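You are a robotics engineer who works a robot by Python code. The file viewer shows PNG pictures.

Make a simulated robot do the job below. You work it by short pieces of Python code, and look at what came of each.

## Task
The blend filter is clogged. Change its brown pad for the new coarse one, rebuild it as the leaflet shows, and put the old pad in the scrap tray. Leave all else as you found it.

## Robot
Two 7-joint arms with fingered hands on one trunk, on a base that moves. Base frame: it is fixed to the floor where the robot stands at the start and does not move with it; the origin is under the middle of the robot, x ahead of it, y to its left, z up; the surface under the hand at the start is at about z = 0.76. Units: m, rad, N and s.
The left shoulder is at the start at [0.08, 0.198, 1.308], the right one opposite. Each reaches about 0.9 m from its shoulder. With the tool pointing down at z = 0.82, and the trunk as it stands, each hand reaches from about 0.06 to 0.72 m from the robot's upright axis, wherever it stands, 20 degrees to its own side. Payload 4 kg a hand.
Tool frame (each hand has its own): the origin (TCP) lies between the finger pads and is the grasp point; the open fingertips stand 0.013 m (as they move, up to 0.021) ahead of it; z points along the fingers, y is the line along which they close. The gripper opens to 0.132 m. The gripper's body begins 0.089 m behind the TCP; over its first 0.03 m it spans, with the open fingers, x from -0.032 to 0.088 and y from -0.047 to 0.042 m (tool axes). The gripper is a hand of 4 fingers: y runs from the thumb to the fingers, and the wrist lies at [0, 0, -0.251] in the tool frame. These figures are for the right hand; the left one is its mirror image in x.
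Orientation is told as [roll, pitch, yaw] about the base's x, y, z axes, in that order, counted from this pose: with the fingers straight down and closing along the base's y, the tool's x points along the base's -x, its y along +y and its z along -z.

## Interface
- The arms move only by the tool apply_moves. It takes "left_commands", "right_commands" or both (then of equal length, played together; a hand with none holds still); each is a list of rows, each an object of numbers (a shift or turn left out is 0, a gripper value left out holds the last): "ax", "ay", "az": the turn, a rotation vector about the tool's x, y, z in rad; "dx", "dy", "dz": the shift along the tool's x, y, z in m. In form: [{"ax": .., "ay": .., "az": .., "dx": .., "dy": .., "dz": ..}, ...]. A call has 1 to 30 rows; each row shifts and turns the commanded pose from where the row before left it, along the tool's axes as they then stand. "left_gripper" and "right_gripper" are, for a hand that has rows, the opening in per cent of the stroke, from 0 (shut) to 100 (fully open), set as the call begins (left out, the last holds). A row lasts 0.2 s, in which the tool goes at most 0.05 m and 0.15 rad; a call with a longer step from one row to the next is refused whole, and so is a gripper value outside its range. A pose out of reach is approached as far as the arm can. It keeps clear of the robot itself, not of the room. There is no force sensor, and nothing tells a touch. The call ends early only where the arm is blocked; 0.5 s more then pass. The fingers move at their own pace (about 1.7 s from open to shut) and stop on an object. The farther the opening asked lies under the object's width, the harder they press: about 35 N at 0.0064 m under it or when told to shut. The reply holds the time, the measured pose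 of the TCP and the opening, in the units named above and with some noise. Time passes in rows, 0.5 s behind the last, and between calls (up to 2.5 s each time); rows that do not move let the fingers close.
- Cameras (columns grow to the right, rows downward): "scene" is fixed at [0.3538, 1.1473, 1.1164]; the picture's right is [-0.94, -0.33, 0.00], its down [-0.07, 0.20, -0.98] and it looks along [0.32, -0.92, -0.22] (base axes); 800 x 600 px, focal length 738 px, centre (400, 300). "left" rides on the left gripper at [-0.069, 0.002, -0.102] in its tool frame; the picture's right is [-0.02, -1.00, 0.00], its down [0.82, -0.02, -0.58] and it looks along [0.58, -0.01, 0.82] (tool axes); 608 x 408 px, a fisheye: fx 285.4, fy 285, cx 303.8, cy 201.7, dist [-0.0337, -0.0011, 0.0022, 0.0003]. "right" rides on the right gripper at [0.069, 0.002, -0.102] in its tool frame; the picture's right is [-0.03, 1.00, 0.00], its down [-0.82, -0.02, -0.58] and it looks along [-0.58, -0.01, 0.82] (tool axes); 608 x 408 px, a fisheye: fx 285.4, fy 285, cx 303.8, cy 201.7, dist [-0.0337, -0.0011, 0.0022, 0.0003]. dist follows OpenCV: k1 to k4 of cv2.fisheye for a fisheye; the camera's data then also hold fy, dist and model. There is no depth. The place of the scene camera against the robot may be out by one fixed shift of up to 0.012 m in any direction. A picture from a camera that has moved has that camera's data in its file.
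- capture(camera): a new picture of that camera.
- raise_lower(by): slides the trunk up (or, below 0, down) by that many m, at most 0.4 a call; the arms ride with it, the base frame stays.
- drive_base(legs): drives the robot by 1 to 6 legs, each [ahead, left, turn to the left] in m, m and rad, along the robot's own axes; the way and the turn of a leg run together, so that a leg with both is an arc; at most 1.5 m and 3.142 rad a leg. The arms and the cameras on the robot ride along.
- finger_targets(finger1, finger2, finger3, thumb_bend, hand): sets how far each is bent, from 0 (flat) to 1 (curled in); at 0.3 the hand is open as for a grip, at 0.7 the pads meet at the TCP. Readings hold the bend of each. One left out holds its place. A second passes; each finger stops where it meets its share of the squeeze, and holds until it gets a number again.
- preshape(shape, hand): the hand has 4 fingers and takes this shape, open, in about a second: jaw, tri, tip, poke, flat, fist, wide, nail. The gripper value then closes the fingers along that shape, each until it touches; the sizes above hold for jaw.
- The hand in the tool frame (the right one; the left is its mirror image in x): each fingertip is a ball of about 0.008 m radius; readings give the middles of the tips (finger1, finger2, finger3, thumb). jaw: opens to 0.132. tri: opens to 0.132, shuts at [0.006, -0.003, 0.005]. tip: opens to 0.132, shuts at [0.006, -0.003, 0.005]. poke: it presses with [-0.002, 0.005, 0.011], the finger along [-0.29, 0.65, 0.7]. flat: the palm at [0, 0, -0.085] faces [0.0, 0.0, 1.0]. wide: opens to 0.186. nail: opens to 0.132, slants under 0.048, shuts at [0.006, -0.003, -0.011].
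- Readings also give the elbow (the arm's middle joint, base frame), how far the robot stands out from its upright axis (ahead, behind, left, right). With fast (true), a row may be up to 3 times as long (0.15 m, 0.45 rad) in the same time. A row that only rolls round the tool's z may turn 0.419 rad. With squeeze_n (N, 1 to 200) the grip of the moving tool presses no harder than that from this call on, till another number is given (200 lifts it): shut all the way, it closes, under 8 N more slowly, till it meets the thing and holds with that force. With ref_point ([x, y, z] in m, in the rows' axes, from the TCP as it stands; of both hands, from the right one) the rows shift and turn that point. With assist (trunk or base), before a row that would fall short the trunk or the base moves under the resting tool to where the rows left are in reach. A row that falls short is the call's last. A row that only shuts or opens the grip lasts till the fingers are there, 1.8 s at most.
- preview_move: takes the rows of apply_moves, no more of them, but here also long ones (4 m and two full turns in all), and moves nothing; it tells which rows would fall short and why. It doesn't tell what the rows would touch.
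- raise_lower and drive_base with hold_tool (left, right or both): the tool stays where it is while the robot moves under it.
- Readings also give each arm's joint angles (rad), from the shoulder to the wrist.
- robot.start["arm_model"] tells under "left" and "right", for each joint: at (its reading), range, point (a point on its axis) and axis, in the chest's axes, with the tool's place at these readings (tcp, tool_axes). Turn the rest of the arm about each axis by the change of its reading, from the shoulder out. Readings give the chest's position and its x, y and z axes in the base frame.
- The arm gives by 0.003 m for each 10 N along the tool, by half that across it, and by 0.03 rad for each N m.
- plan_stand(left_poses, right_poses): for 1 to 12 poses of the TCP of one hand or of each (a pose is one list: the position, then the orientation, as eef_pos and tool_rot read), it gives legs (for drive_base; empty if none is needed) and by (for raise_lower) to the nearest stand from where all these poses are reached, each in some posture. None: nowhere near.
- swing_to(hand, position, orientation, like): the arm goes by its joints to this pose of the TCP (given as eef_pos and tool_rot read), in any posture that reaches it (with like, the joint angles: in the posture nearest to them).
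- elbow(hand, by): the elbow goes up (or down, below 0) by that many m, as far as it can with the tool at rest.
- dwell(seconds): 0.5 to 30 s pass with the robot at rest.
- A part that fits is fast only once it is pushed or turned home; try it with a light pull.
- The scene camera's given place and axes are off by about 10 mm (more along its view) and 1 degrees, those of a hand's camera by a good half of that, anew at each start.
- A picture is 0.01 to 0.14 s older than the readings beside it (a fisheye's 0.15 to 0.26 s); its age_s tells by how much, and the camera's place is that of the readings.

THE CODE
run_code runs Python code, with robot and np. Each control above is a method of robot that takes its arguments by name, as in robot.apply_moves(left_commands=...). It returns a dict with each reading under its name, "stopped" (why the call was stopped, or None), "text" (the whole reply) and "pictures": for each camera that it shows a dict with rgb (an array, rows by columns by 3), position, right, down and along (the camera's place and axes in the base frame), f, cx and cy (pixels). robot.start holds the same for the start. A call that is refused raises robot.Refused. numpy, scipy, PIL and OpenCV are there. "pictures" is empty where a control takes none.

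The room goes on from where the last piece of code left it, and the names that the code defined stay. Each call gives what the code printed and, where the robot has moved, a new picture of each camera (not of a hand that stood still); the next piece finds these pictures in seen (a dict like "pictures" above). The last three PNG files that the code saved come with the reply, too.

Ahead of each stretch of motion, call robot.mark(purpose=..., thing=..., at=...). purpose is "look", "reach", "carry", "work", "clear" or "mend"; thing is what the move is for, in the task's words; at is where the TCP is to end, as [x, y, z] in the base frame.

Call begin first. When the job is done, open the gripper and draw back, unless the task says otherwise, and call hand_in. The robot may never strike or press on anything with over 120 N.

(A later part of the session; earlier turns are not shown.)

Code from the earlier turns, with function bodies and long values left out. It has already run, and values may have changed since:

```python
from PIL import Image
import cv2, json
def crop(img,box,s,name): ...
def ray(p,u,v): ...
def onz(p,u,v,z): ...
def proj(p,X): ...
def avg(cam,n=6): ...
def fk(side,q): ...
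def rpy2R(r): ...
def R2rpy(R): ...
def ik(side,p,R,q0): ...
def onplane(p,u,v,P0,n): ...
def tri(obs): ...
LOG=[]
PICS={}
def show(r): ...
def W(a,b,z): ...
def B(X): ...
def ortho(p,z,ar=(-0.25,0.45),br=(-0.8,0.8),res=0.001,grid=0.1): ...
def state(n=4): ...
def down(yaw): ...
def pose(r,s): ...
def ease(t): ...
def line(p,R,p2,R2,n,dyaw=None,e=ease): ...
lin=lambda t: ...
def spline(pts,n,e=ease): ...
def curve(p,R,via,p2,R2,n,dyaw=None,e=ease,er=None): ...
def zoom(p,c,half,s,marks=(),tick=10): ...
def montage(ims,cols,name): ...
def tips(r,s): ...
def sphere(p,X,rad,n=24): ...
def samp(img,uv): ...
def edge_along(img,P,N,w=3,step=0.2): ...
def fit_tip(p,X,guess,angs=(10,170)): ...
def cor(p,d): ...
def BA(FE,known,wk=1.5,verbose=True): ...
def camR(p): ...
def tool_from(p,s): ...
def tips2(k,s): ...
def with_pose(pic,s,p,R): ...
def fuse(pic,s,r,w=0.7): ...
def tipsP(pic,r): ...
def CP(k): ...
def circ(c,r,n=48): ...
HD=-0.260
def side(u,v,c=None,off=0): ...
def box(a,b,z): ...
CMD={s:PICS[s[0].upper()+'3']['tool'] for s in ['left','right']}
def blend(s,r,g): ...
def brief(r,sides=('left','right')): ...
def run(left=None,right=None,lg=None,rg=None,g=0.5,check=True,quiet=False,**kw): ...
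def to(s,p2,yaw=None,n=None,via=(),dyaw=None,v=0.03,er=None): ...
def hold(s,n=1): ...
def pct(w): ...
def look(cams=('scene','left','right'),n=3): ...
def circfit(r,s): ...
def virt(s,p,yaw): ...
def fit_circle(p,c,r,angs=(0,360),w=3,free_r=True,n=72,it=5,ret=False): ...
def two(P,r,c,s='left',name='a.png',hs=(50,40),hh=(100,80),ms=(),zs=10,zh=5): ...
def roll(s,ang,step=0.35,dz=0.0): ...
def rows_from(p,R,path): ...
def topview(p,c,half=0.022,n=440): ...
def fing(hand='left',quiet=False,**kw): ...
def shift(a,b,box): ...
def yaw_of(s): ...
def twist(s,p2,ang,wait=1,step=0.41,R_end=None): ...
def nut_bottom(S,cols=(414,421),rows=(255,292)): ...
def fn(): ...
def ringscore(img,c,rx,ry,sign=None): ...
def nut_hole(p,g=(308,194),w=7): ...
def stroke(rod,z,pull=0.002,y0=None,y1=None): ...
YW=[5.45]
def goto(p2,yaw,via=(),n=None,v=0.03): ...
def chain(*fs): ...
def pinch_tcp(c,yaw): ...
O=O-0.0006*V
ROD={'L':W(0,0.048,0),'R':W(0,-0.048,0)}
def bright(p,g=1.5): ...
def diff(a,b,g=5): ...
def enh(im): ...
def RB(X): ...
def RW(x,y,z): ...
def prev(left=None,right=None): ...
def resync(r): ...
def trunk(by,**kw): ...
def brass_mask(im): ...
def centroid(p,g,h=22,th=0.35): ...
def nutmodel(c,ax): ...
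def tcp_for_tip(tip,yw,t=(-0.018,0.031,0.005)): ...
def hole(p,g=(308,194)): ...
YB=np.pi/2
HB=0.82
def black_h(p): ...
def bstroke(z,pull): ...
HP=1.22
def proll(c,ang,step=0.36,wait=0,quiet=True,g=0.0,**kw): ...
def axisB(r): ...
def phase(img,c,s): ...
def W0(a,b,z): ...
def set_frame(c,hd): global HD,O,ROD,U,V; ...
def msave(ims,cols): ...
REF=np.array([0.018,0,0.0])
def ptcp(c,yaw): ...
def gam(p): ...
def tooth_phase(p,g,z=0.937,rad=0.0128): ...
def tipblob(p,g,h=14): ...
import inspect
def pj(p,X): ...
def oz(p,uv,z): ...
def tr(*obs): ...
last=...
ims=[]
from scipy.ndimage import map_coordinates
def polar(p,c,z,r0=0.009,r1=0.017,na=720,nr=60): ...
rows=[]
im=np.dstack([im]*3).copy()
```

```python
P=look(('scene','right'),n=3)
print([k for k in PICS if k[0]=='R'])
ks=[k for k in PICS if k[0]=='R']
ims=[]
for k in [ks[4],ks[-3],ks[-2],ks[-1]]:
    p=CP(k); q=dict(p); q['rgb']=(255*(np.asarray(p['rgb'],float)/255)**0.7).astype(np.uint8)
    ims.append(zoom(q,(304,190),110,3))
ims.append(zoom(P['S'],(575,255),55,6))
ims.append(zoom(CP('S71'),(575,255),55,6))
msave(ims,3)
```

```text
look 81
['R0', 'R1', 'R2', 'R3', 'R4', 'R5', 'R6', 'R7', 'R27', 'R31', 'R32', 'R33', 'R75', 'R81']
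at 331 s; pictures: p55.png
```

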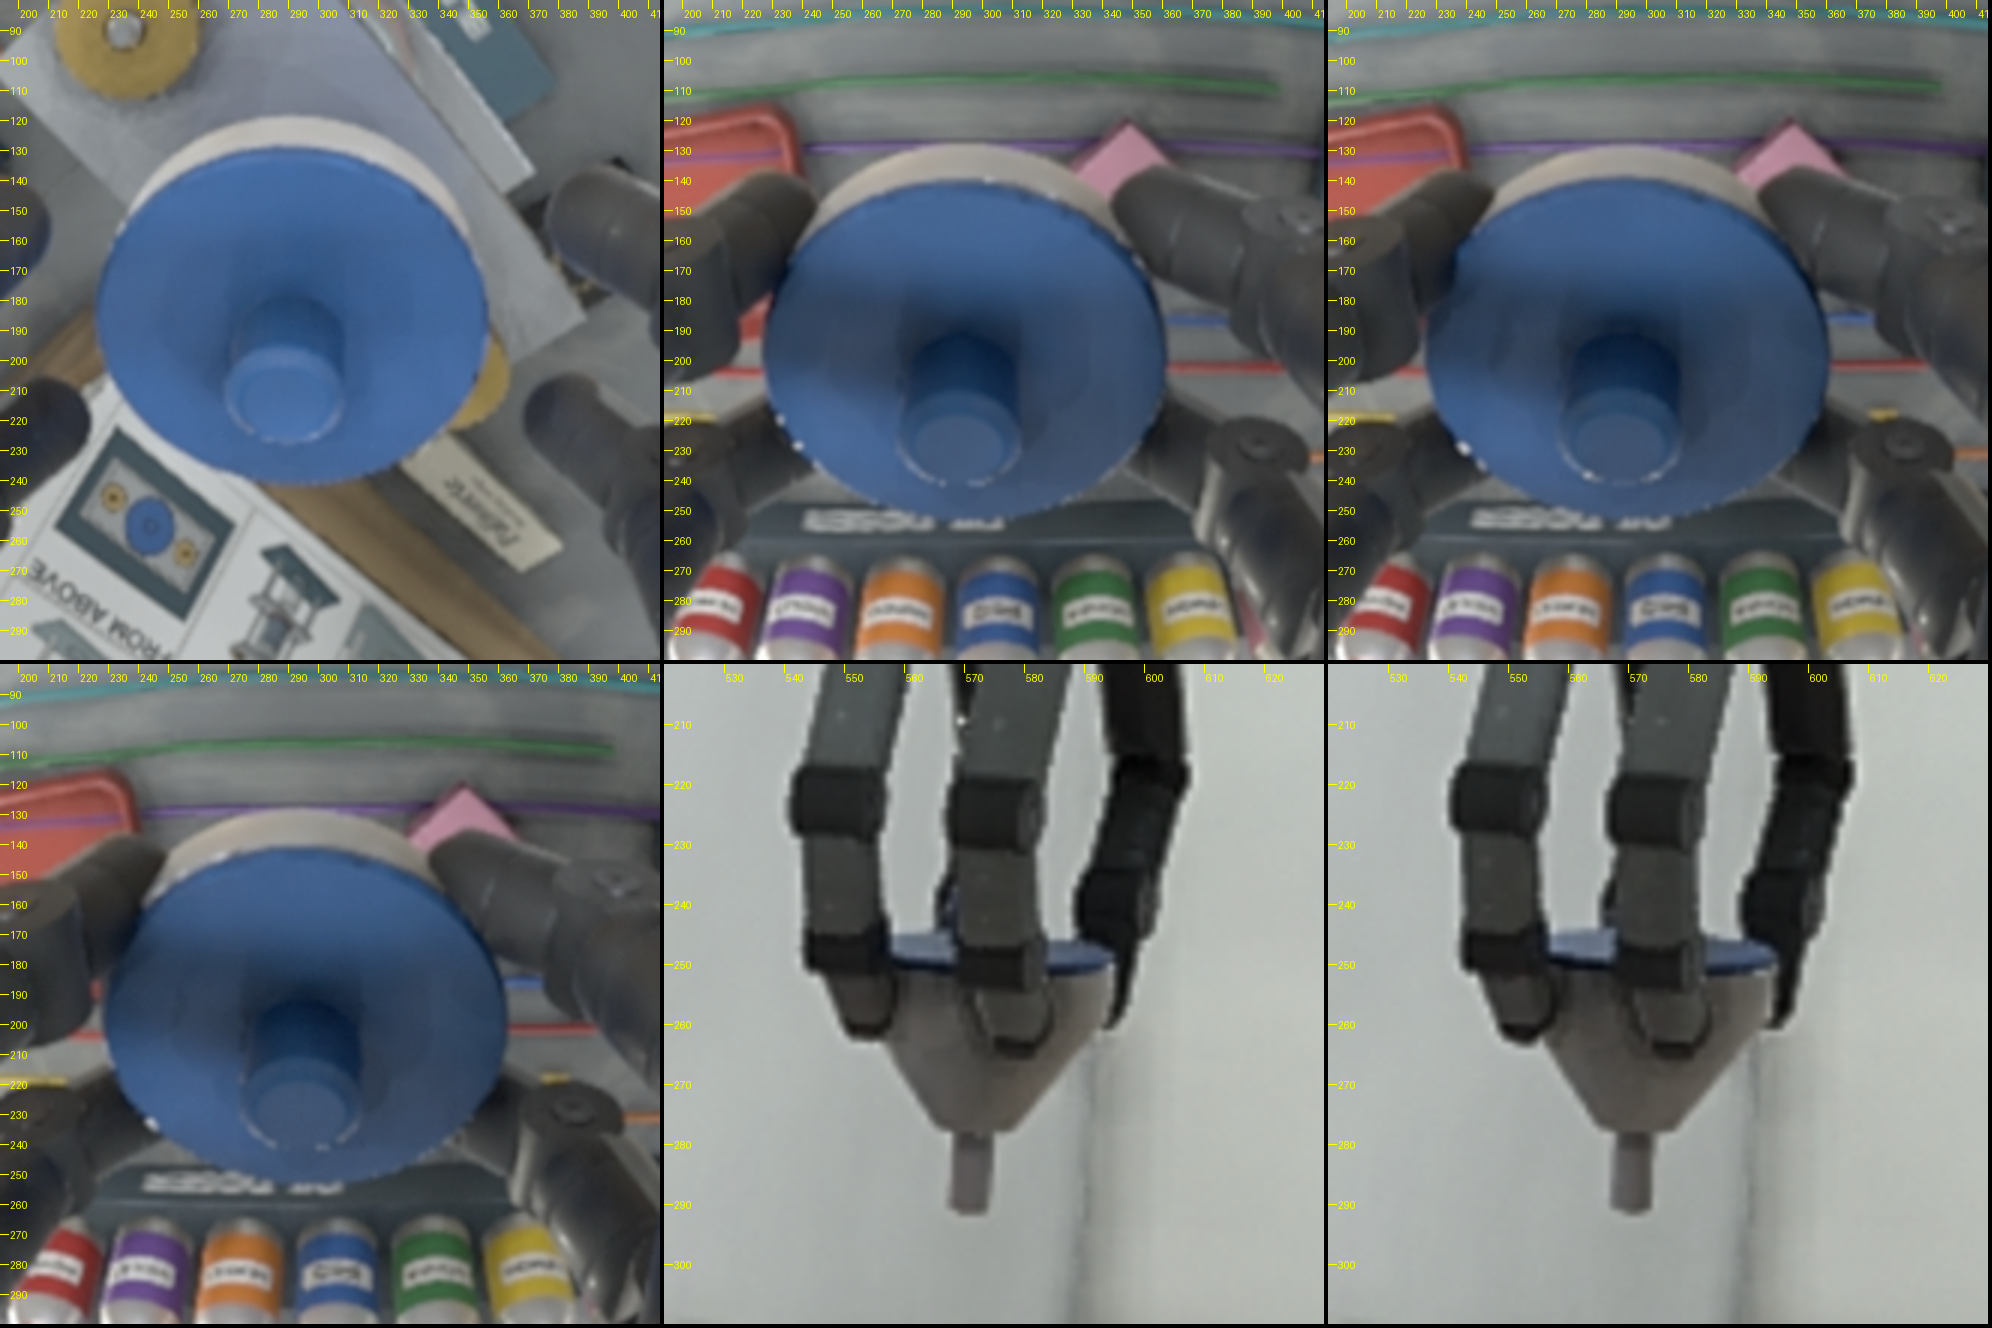

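```python
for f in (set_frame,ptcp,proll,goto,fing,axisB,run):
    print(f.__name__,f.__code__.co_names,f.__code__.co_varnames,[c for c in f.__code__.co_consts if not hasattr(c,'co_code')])
print(YW,REF,HP,YB,HB)
cnew=W(0.0047,0.003,0); 
set_frame(cnew,-0.1415)
print(O,HD,YW,ROD)
print(yaw_of(CMD['left'][1]) if isinstance(CMD['left'],(list,tuple)) else CMD['left'])
print(B(ptcp(W(0,0,0.9395),YB-0.2)))
```

```text
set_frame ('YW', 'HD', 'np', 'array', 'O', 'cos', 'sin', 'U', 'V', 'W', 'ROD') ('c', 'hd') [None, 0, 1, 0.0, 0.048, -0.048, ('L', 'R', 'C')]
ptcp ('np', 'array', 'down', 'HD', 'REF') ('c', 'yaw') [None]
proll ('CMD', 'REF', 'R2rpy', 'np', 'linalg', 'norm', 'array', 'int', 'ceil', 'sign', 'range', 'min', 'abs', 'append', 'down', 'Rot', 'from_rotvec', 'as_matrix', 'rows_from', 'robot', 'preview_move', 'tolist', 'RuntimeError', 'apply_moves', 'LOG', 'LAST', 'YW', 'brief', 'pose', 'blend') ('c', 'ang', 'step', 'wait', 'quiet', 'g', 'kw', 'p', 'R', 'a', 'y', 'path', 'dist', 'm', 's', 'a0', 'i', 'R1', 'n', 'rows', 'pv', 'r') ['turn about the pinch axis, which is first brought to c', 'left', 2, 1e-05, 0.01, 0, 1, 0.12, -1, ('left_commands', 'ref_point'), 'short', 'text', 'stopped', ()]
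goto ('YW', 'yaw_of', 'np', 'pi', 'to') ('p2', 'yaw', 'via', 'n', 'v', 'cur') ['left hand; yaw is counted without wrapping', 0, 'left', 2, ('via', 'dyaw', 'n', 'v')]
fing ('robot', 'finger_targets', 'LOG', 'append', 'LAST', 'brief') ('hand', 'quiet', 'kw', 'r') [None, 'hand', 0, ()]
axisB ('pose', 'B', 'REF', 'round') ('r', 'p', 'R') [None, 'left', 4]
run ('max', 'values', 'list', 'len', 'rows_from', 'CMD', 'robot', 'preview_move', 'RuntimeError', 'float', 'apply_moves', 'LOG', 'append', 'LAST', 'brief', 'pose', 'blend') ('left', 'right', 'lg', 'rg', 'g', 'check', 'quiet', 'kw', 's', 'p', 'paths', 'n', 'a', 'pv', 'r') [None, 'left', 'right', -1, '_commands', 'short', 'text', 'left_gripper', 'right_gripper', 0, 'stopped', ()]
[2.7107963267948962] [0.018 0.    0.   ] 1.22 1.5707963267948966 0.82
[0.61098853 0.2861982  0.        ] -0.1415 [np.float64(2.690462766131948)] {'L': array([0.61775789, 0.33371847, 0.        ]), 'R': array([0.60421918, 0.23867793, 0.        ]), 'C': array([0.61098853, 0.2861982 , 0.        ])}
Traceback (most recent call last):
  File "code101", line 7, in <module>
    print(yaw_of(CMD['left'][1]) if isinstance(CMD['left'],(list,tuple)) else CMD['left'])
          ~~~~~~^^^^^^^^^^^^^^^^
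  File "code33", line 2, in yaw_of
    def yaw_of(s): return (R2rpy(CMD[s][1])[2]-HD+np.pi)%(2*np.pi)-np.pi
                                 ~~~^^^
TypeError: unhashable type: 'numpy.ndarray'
at 331 s; pictures: none, as the robot has not moved
```

```python
for i,r in enumerate(LOG):
    if i<8 or i>100 or 78<i<92:
        print(i,r['t'],r['right_grip_width'],r['right_eef_pos'],[l for l in r['text'].split('\n') if ':' not in l[:28] or 'squeez' in l][:3])
```

```text
0 2.6 0.132 [0.3921, 0.0847, 0.894] ['trunk travel left (down, up): [-0.718, 0.122]']
1 4.2 0.132 [0.3934, 0.0881, 0.9842] ['trunk travel left (down, up): [-0.808, 0.032]']
2 9.7 0.132 [0.4731, 0.191, 1.0407] ["left joints allow a turn about the tool's z of: [2.967, -3.491]", "right joints allow a turn about the tool's z of: [3.142, -2.967]", 'trunk travel left (down, up): [-0.808, 0.032]']
3 12.1 0.0723 [0.6012, 0.2808, 1.0131] ["right joints allow a turn about the tool's z of: [2.967, -3.491]", 'trunk travel left (down, up): [-0.812, 0.028]']
4 12.7 0.0723 [0.6009, 0.2803, 1.0056] ["right joints allow a turn about the tool's z of: [2.967, -3.491]", 'trunk travel left (down, up): [-0.812, 0.028]']
5 14.7 0.0414 [0.601, 0.2804, 1.0058] ["right joints allow a turn about the tool's z of: [2.967, -3.491]", 'trunk travel left (down, up): [-0.812, 0.028]']
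6 16.5 0.0414 [0.6002, 0.2794, 1.0475] ["right joints allow a turn about the tool's z of: [2.967, -3.491]", 'trunk travel left (down, up): [-0.812, 0.028]']
7 17.4 0.0414 [0.6001, 0.2794, 1.0473] ['trunk travel left (down, up): [-0.812, 0.028]']
79 240.2 0.0406 [0.4564, 0.0883, 0.9764] ["left joints allow a turn about the tool's z of: [5.236, -0.698]", 'trunk travel left (down, up): [-0.813, 0.027]']
80 241.9 0.0406 [0.4568, 0.0885, 0.9764] ["left joints allow a turn about the tool's z of: [5.236, -0.698]", 'trunk travel left (down, up): [-0.813, 0.027]']
81 246.2 0.0411 [0.4571, 0.0888, 0.9766] ["left joints allow a turn about the tool's z of: [5.76, -0.873]", 'trunk travel left (down, up): [-0.813, 0.027]']
82 247.5 0.0411 [0.4571, 0.0889, 0.9766] ["left joints allow a turn about the tool's z of: [5.76, -0.524]", 'trunk travel left (down, up): [-0.813, 0.027]']
83 249.4 0.0411 [0.4572, 0.0889, 0.9766] ["left joints allow a turn about the tool's z of: [5.76, -0.524]", 'trunk travel left (down, up): [-0.813, 0.027]']
84 252.3 0.0408 [0.4571, 0.0889, 0.9766] ["left joints allow a turn about the tool's z of: [5.585, -0.873]", 'trunk travel left (down, up): [-0.813, 0.027]']
85 256.6 0.0408 [0.458, 0.0899, 0.9762] ["left joints allow a turn about the tool's z of: [5.411, -0.698]", 'trunk travel left (down, up): [-0.813, 0.027]']
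86 257.6 0.0408 [0.4576, 0.0899, 0.9763] ["left joints allow a turn about the tool's z of: [5.411, -0.698]", 'trunk travel left (down, up): [-0.816, 0.024]']
87 259.4 0.0408 [0.4579, 0.0899, 0.9762] ["left joints allow a turn about the tool's z of: [5.411, -0.698]", 'trunk travel left (down, up): [-0.816, 0.024]']
88 260.4 0.0407 [0.4579, 0.0898, 0.9762] ["left joints allow a turn about the tool's z of: [5.236, -0.873]", 'trunk travel left (down, up): [-0.809, 0.031]']
89 267.5 0.0407 [0.4568, 0.0887, 0.9757] ["left joints allow a turn about the tool's z of: [1.745, -4.712]", 'trunk travel left (down, up): [-0.809, 0.031]']
90 269.5 0.0407 [0.4567, 0.0888, 0.9758] ["left joints allow a turn about the tool's z of: [1.92, -4.538]", 'trunk travel left (down, up): [-0.809, 0.031]']
91 271.8 0.0407 [0.4567, 0.0884, 0.9758] ["left joints allow a turn about the tool's z of: [3.491, -2.793]", 'trunk travel left (down, up): [-0.809, 0.031]']
101 294.1 0.0408 [0.4565, 0.0882, 0.9757] ["left joints allow a turn about the tool's z of: [3.491, -2.793]", 'trunk travel left (down, up): [-0.813, 0.027]']
102 296.5 0.0408 [0.4568, 0.0888, 0.9757] ["left joints allow a turn about the tool's z of: [1.92, -4.538]", 'trunk travel left (down, up): [-0.813, 0.027]']
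103 298.6 0.0408 [0.4567, 0.0885, 0.9757] ["left joints allow a turn about the tool's z of: [3.491, -2.793]", 'trunk travel left (down, up): [-0.813, 0.027]']
104 300.9 0.0408 [0.4569, 0.0888, 0.9757] ["left joints allow a turn about the tool's z of: [1.92, -4.538]", 'trunk travel left (down, up): [-0.813, 0.027]']
105 303.0 0.0408 [0.4567, 0.0884, 0.9757] ["left joints allow a turn about the tool's z of: [3.491, -2.793]", 'trunk travel left (down, up): [-0.813, 0.027]']
106 304.3 0.0408 [0.4569, 0.0887, 0.9757] ['trunk travel left (down, up): [-0.816, 0.024]']
107 308.2 0.0408 [0.4568, 0.0888, 0.9757] ["left joints allow a turn about the tool's z of: [1.396, -4.887]", 'trunk travel left (down, up): [-0.816, 0.024]']
108 309.6 0.0408 [0.4567, 0.0864, 0.9758] ['trunk travel left (down, up): [-0.816, 0.024]']
109 313.5 0.0372 [0.4569, 0.0887, 0.9769] ["left joints allow a turn about the tool's z of: [3.84, -2.443]", 'trunk travel left (down, up): [-0.816, 0.024]']
110 314.6 0.0372 [0.4571, 0.0887, 0.9768] ["left joints allow a turn about the tool's z of: [3.84, -2.618]", 'trunk travel left (down, up): [-0.809, 0.031]']
111 315.8 0.0372 [0.4571, 0.0887, 0.9769] ['trunk travel left (down, up): [-0.809, 0.031]']
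112 320.1 0.0373 [0.4571, 0.0888, 0.9769] ["left joints allow a turn about the tool's z of: [1.396, -5.061]", 'trunk travel left (down, up): [-0.809, 0.031]']
113 321.4 0.0373 [0.4571, 0.0888, 0.9768] ['trunk travel left (down, up): [-0.809, 0.031]']
114 323.3 0.0367 [0.4571, 0.0888, 0.9769] ["left joints allow a turn about the tool's z of: [1.571, -4.887]", 'trunk travel left (down, up): [-0.809, 0.031]']
115 324.0 0.0367 [0.4571, 0.0887, 0.9768] ["left joints allow a turn about the tool's z of: [1.571, -4.887]", 'trunk travel left (down, up): [-0.809, 0.031]']
116 325.3 0.0364 [0.457, 0.0888, 0.9769] ['trunk travel left (down, up): [-0.809, 0.031]']
117 327.6 0.0363 [0.4569, 0.087, 0.9764] ["left joints allow a turn about the tool's z of: [2.618, -3.665]", 'trunk travel left (down, up): [-0.809, 0.031]']
118 329.7 0.0364 [0.4576, 0.0879, 0.9764] ["left joints allow a turn about the tool's z of: [3.84, -2.618]", 'trunk travel left (down, up): [-0.809, 0.031]']
119 331.0 0.0364 [0.4545, 0.0894, 0.9772] ['trunk travel left (down, up): [-0.809, 0.031]']
at 331 s; pictures: none, as the robot has not moved
```

```python
c=W(0,0,0.9392)
robot.mark(purpose="reach", thing="black nut", at=[float(v) for v in ptcp(c,YB-0.2)])
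r=proll(c,(YB-0.2)-YW[0],step=0.148,wait=1,quiet=False,squeeze_n=60)
print(axisB(r),YW,r['right_grip_width'],r['right_fingertips'])
P=look(('scene','left'),n=3);L=P['L'];S=P['S']
g=pj(L,W(0,0,0.937))
res=fit_circle(L,W(0,0,0.937),0.013,angs=(0,360),w=3);print(g,B(res[0]),res[1:])
def gz(p,c,half,s,gm=0.6,marks=()):
    q=dict(p); q['rgb']=(255*(np.asarray(p['rgb'],float)/255)**gm).astype(np.uint8)
    return zoom(q,c,half,s,marks=marks)
msave([gz(L,(306,205),80,5,marks=[g]),gz(S,(428,300),50,8,0.8)],2)
```

```text
t 333.8 stopped None
left B [0.005  0.0179 0.9395] err [0.0015 0.0002 0.0003] tilt [0.003 0.002] yaw 1.368 roterr [-0.001  0.003 -0.002] w 0.1338 j [-0.257, -0.079, 0.956, 0.927, 2.327, 2.265, -0.665]
   tips [[-0.0174, 0.0737, 0.0046], [0.0186, 0.0302, 0.0057], [0.0179, -0.0298, 0.0054], [-0.0188, -0.0749, 0.0052]] [0.3, 0.57, 0.57, 0.32]
[0.0014 0.0003 0.9395] [np.float64(1.3707963267948966)] 0.0355 [[0.0186, 0.0247, 0.0045], [-0.0183, 0.0252, 0.0045], [-0.0171, -0.0244, 0.0037], [0.0177, -0.0238, 0.0047]]
look 82
[303.7570954  229.08779929] [-0.00013884 -0.00183905  0.937     ] (np.float64(0.013486414968532567), 0.46587743541899196)
at 334 s; pictures: scene, left, p56.png
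```

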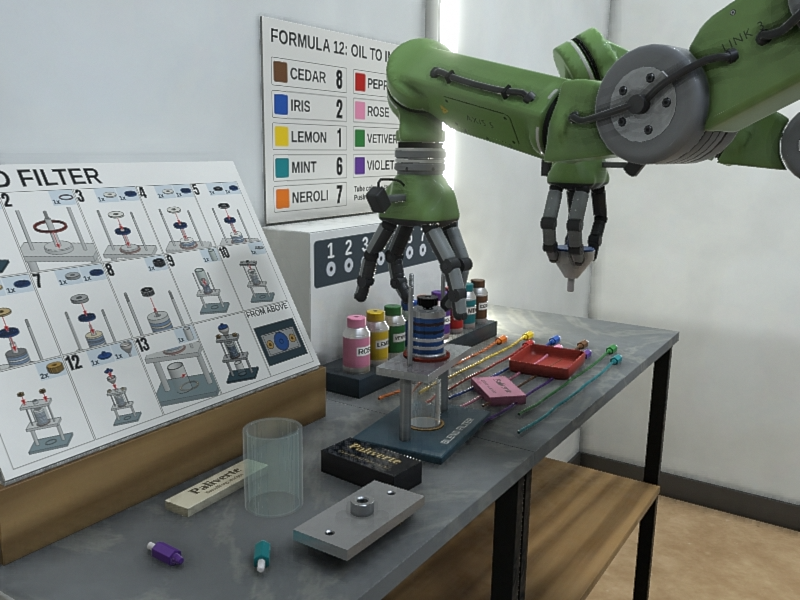

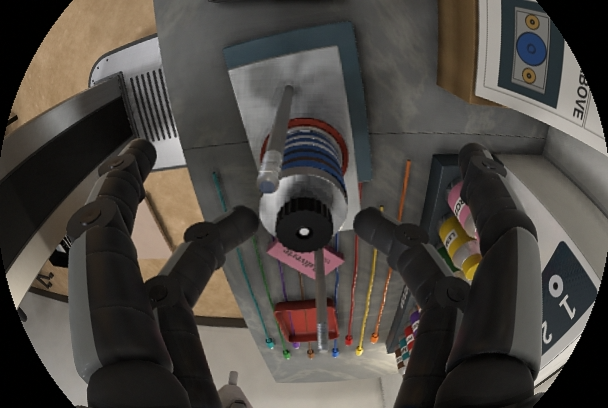

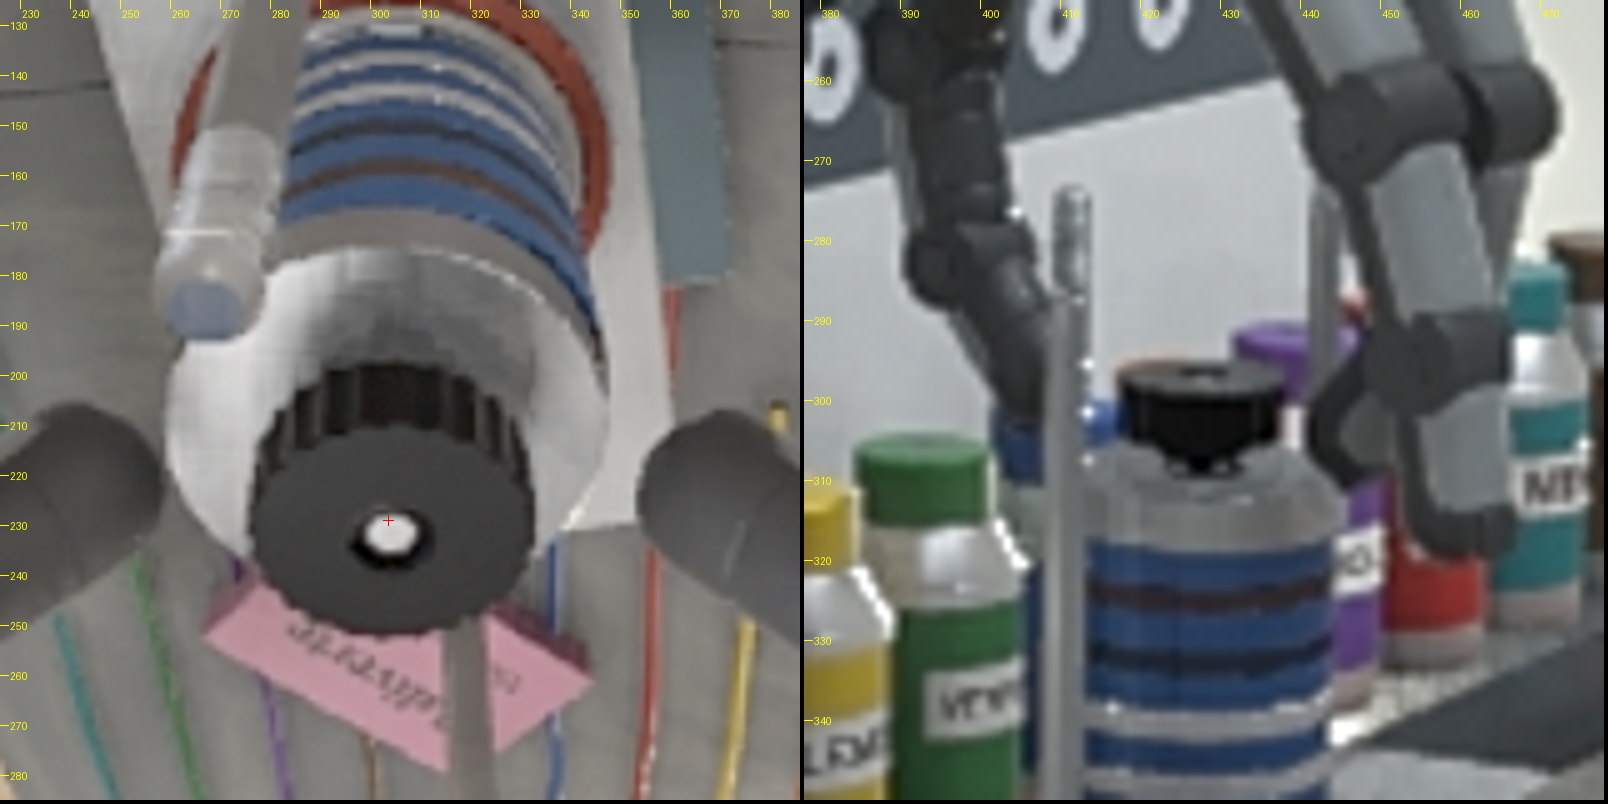

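```python
L82=L;S82=S
t=tr((L82,(304.4,232.3)),(CP('L80'),(313.8,232.6)),(S82,(427.5,296.7)))
print(B(t[0]),t[1])
t=tr((L82,(304.4,232.3)),(CP('L80'),(313.8,232.6)))
print(B(t[0]),t[1])
tL=tr((L82,(267.3,186.8)),(S82,(411.2,273.5)));print('rodL',B(tL[0]),tL[1])
p_,R_=pose(r,'left')
tp=[p_+R_@np.array(v) for v in r['left_fingertips']]
print([pj(L82,x) for x in tp],[np.round(B(x),4) for x in tp])
mk=[pj(L82,x) for x in tp]
ring=[pj(L82,x+0.008*(np.cos(a)*np.array(L82['right'])+np.sin(a)*np.array(L82['down']))) for x in tp[1:3] for a in np.linspace(0,6.28,12)]
ringS=[pj(S82,x+0.008*(np.cos(a)*np.array(S82['right'])+np.sin(a)*np.array(S82['down']))) for x in tp[1:3] for a in np.linspace(0,6.28,12)]
msave([gz(L82,(306,215),80,5,marks=mk+ring),gz(S82,(428,300),50,8,0.8,marks=[pj(S82,x) for x in tp]+ringS)],2)
```

```text
[-0.00050532 -0.00073241  0.93745406] [array([-1.4, -1.2]), array([-1.7,  0.7]), array([-0.6, -0.2])]
[-0.00017837 -0.00044335  0.93775731] [array([-0.8, -1.3]), array([-0.8,  1.4])]
rodL [-0.00088475  0.046401    0.9730165 ] [array([-0.9,  1.1]), array([-0.3,  0.2])]
[array([141.40799813, 160.24216922]), array([242.56174861, 224.07329764]), array([369.63924556, 223.91464839]), array([472.81602847, 159.63870061])] [array([-0.0637,  0.0497,  0.9351]), array([-0.0283,  0.0057,  0.9339]), array([ 0.0306, -0.0056,  0.934 ]), array([0.0822, 0.0213, 0.934 ])]
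at 334 s; pictures: p57.png
```

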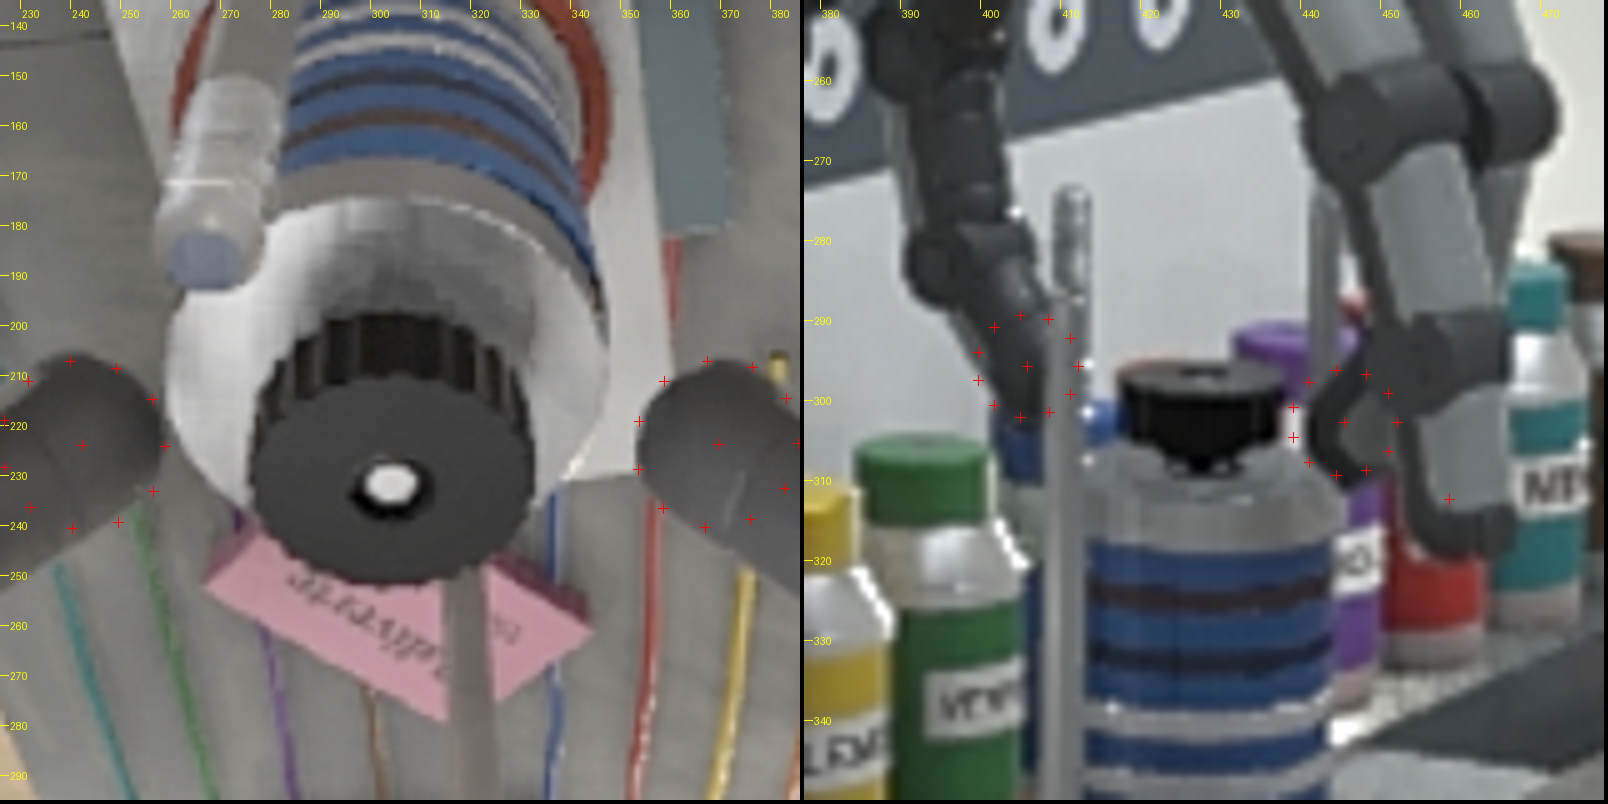

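```python
AX=W(-0.0010,-0.0016,0.9392)
robot.mark(purpose="reach", thing="black nut", at=[float(v) for v in ptcp(AX,YB-0.2)])
r=run(left=goto(ptcp(AX,YB-0.2),YB-0.2,n=2),quiet=True)
print(axisB(r))
r=fing(finger2=0.80,finger3=0.80)
print(axisB(r),r['right_grip_width'])
P=look(('scene','left'),n=3);L=P['L'];S=P['S'];La=L;Sa=S
msave([gz(L,(306,215),60,7),gz(S,(428,300),50,8,0.8)],2)
```

```text
[ 0.0003 -0.0011  0.939 ]
t 336.7 stopped None
left B [0.0038 0.0165 0.9384] err [ 0.0006  0.0002 -0.0006] tilt [0.001 0.002] yaw 1.37 roterr [ 0.     0.    -0.001] w 0.1353 j [-0.262, -0.079, 0.953, 0.927, 2.327, 2.264, -0.658]
   tips [[-0.0174, 0.0737, 0.0046], [0.0179, 0.0183, 0.0034], [0.0179, -0.0171, 0.0033], [-0.0177, -0.0763, 0.0052]] [0.3, 0.64, 0.65, 0.31]
[ 0.0002 -0.0011  0.9384] 0.0358
look 83
at 337 s; pictures: scene, p58.png
```

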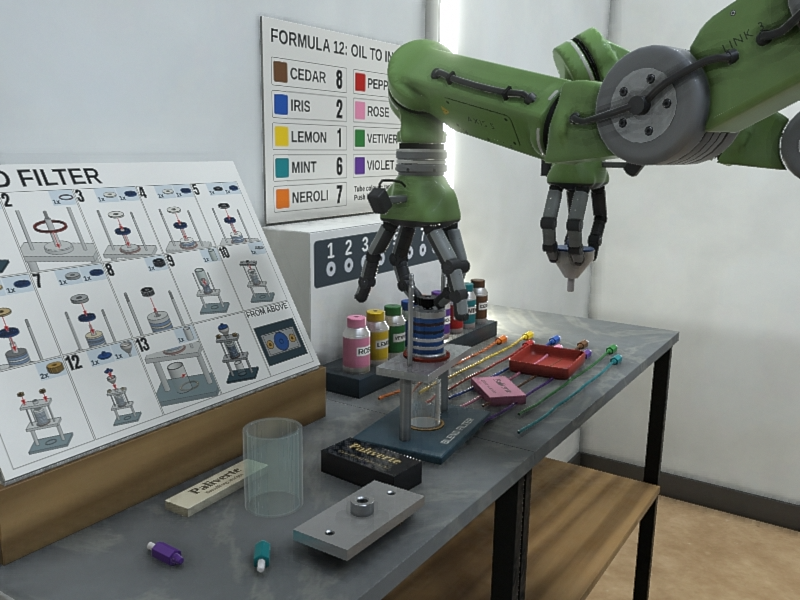

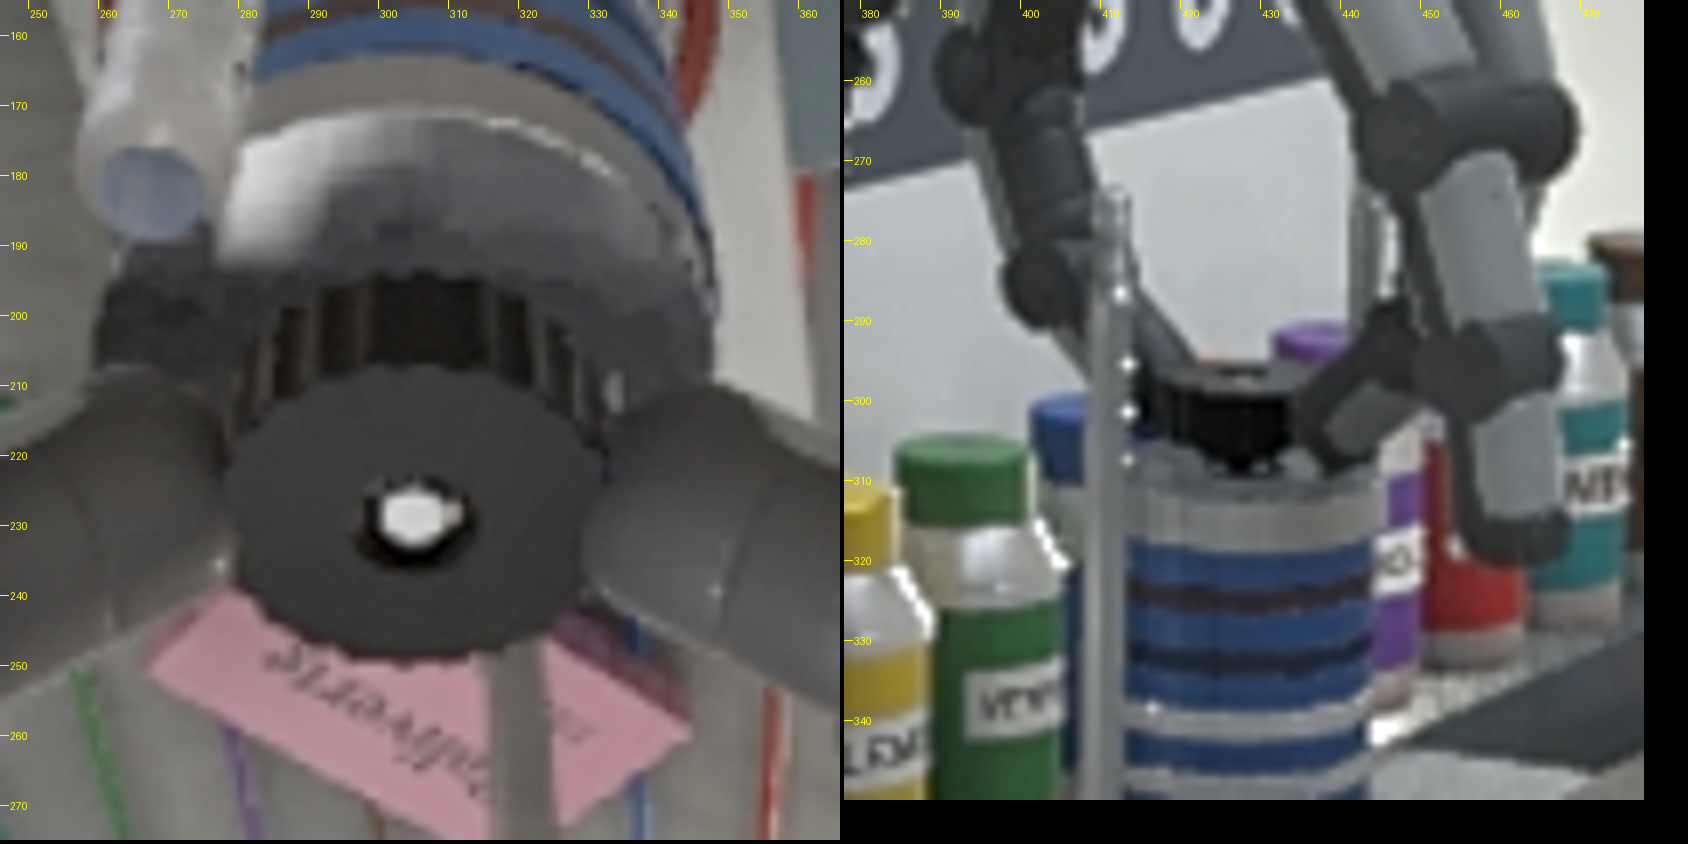

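```python
robot.mark(purpose="work", thing="black nut", at=[float(v) for v in ptcp(AX,YB+0.193)])
r=proll(AX,0.393,step=0.1,wait=2,quiet=False)
print(axisB(r))
P=look(('scene','left'),n=3);L=P['L'];S=P['S'];Lb=L;Sb=S
msave([gz(La,(305,222),40,10,0.45),gz(Lb,(305,222),40,10,0.45),gz(Sa,(428,330),50,8,0.8),gz(Sb,(428,330),50,8,0.8)],2)
```

```text
t 338.4 stopped None
left B [-0.0024  0.0129  0.9383] err [ 0.002  -0.0032 -0.0009] tilt [ 0.006 -0.006] yaw 1.76 roterr [ 0.006  0.006 -0.004] w 0.1353 j [-0.272, -0.08, 0.911, 0.993, 2.292, 2.314, -0.29]
   tips [[-0.0174, 0.0737, 0.0046], [0.0179, 0.0183, 0.0034], [0.0179, -0.0171, 0.0033], [-0.0177, -0.0763, 0.0052]] [0.3, 0.64, 0.65, 0.31]
[ 0.0009 -0.0048  0.9382]
look 84
at 338 s; pictures: scene, left, p59.png
```

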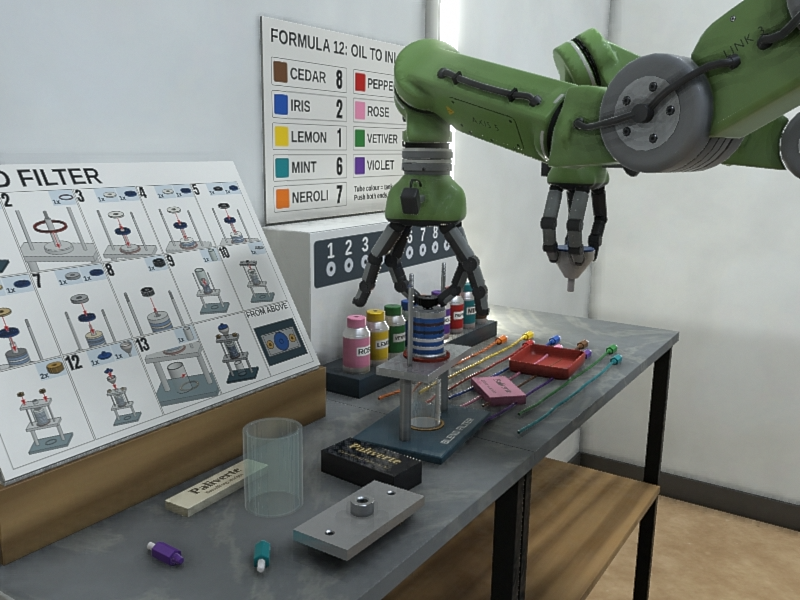

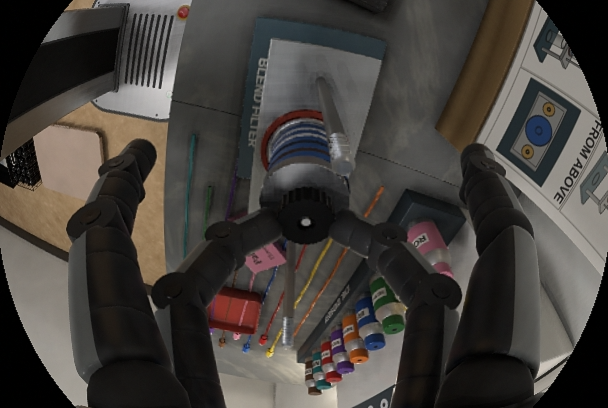

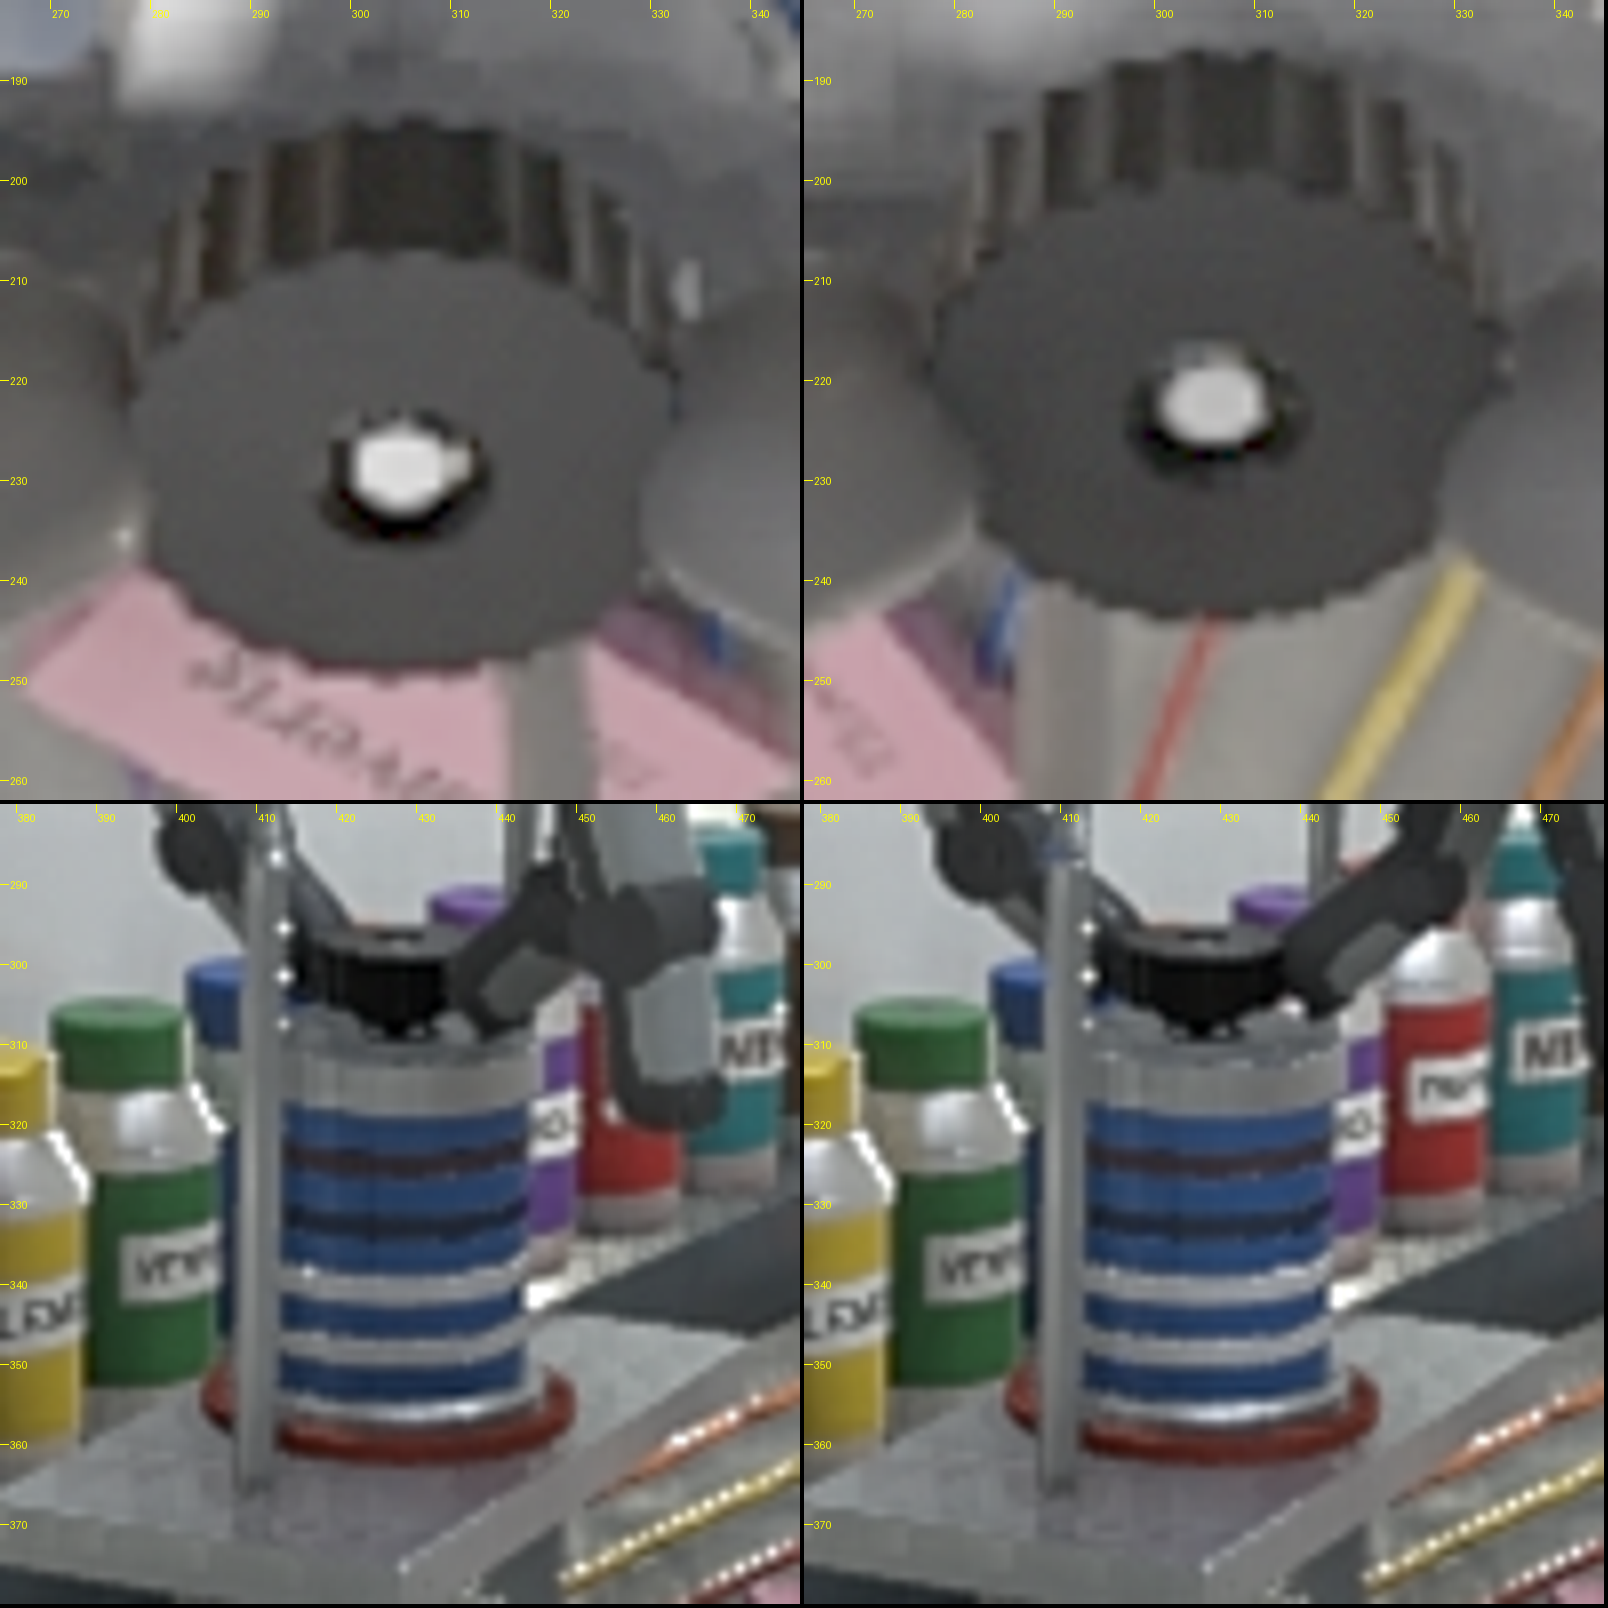

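```python
robot.mark(purpose="work", thing="black nut", at=[float(v) for v in ptcp(AX,YB-0.2)])
r=proll(AX,-0.393,step=0.1,wait=2,quiet=False)
print(axisB(r))
P=look(('scene','left'),n=3);L=P['L'];S=P['S'];Lc=L;Sc_=S
msave([gz(La,(305,222),40,8,0.45),gz(Lb,(305,222),40,8,0.45),gz(Lc,(305,222),40,8,0.45),gz(Sa,(428,330),40,8,0.8),gz(Sb,(428,330),40,8,0.8),gz(Sc_,(428,330),40,8,0.8)],3)
```

```text
t 340.2 stopped None
left B [0.0015 0.012  0.9396] err [-0.0011 -0.004   0.0004] tilt [ 0.001 -0.004] yaw 1.38 roterr [ 0.004 -0.     0.009] w 0.1353 j [-0.271, -0.077, 0.948, 0.937, 2.316, 2.274, -0.646]
   tips [[-0.0174, 0.0737, 0.0046], [0.0179, 0.0183, 0.0034], [0.0179, -0.0171, 0.0033], [-0.0177, -0.0763, 0.0052]] [0.3, 0.65, 0.65, 0.31]
[-0.0019 -0.0056  0.9395]
look 85
at 340 s; pictures: scene, left, p60.png
```

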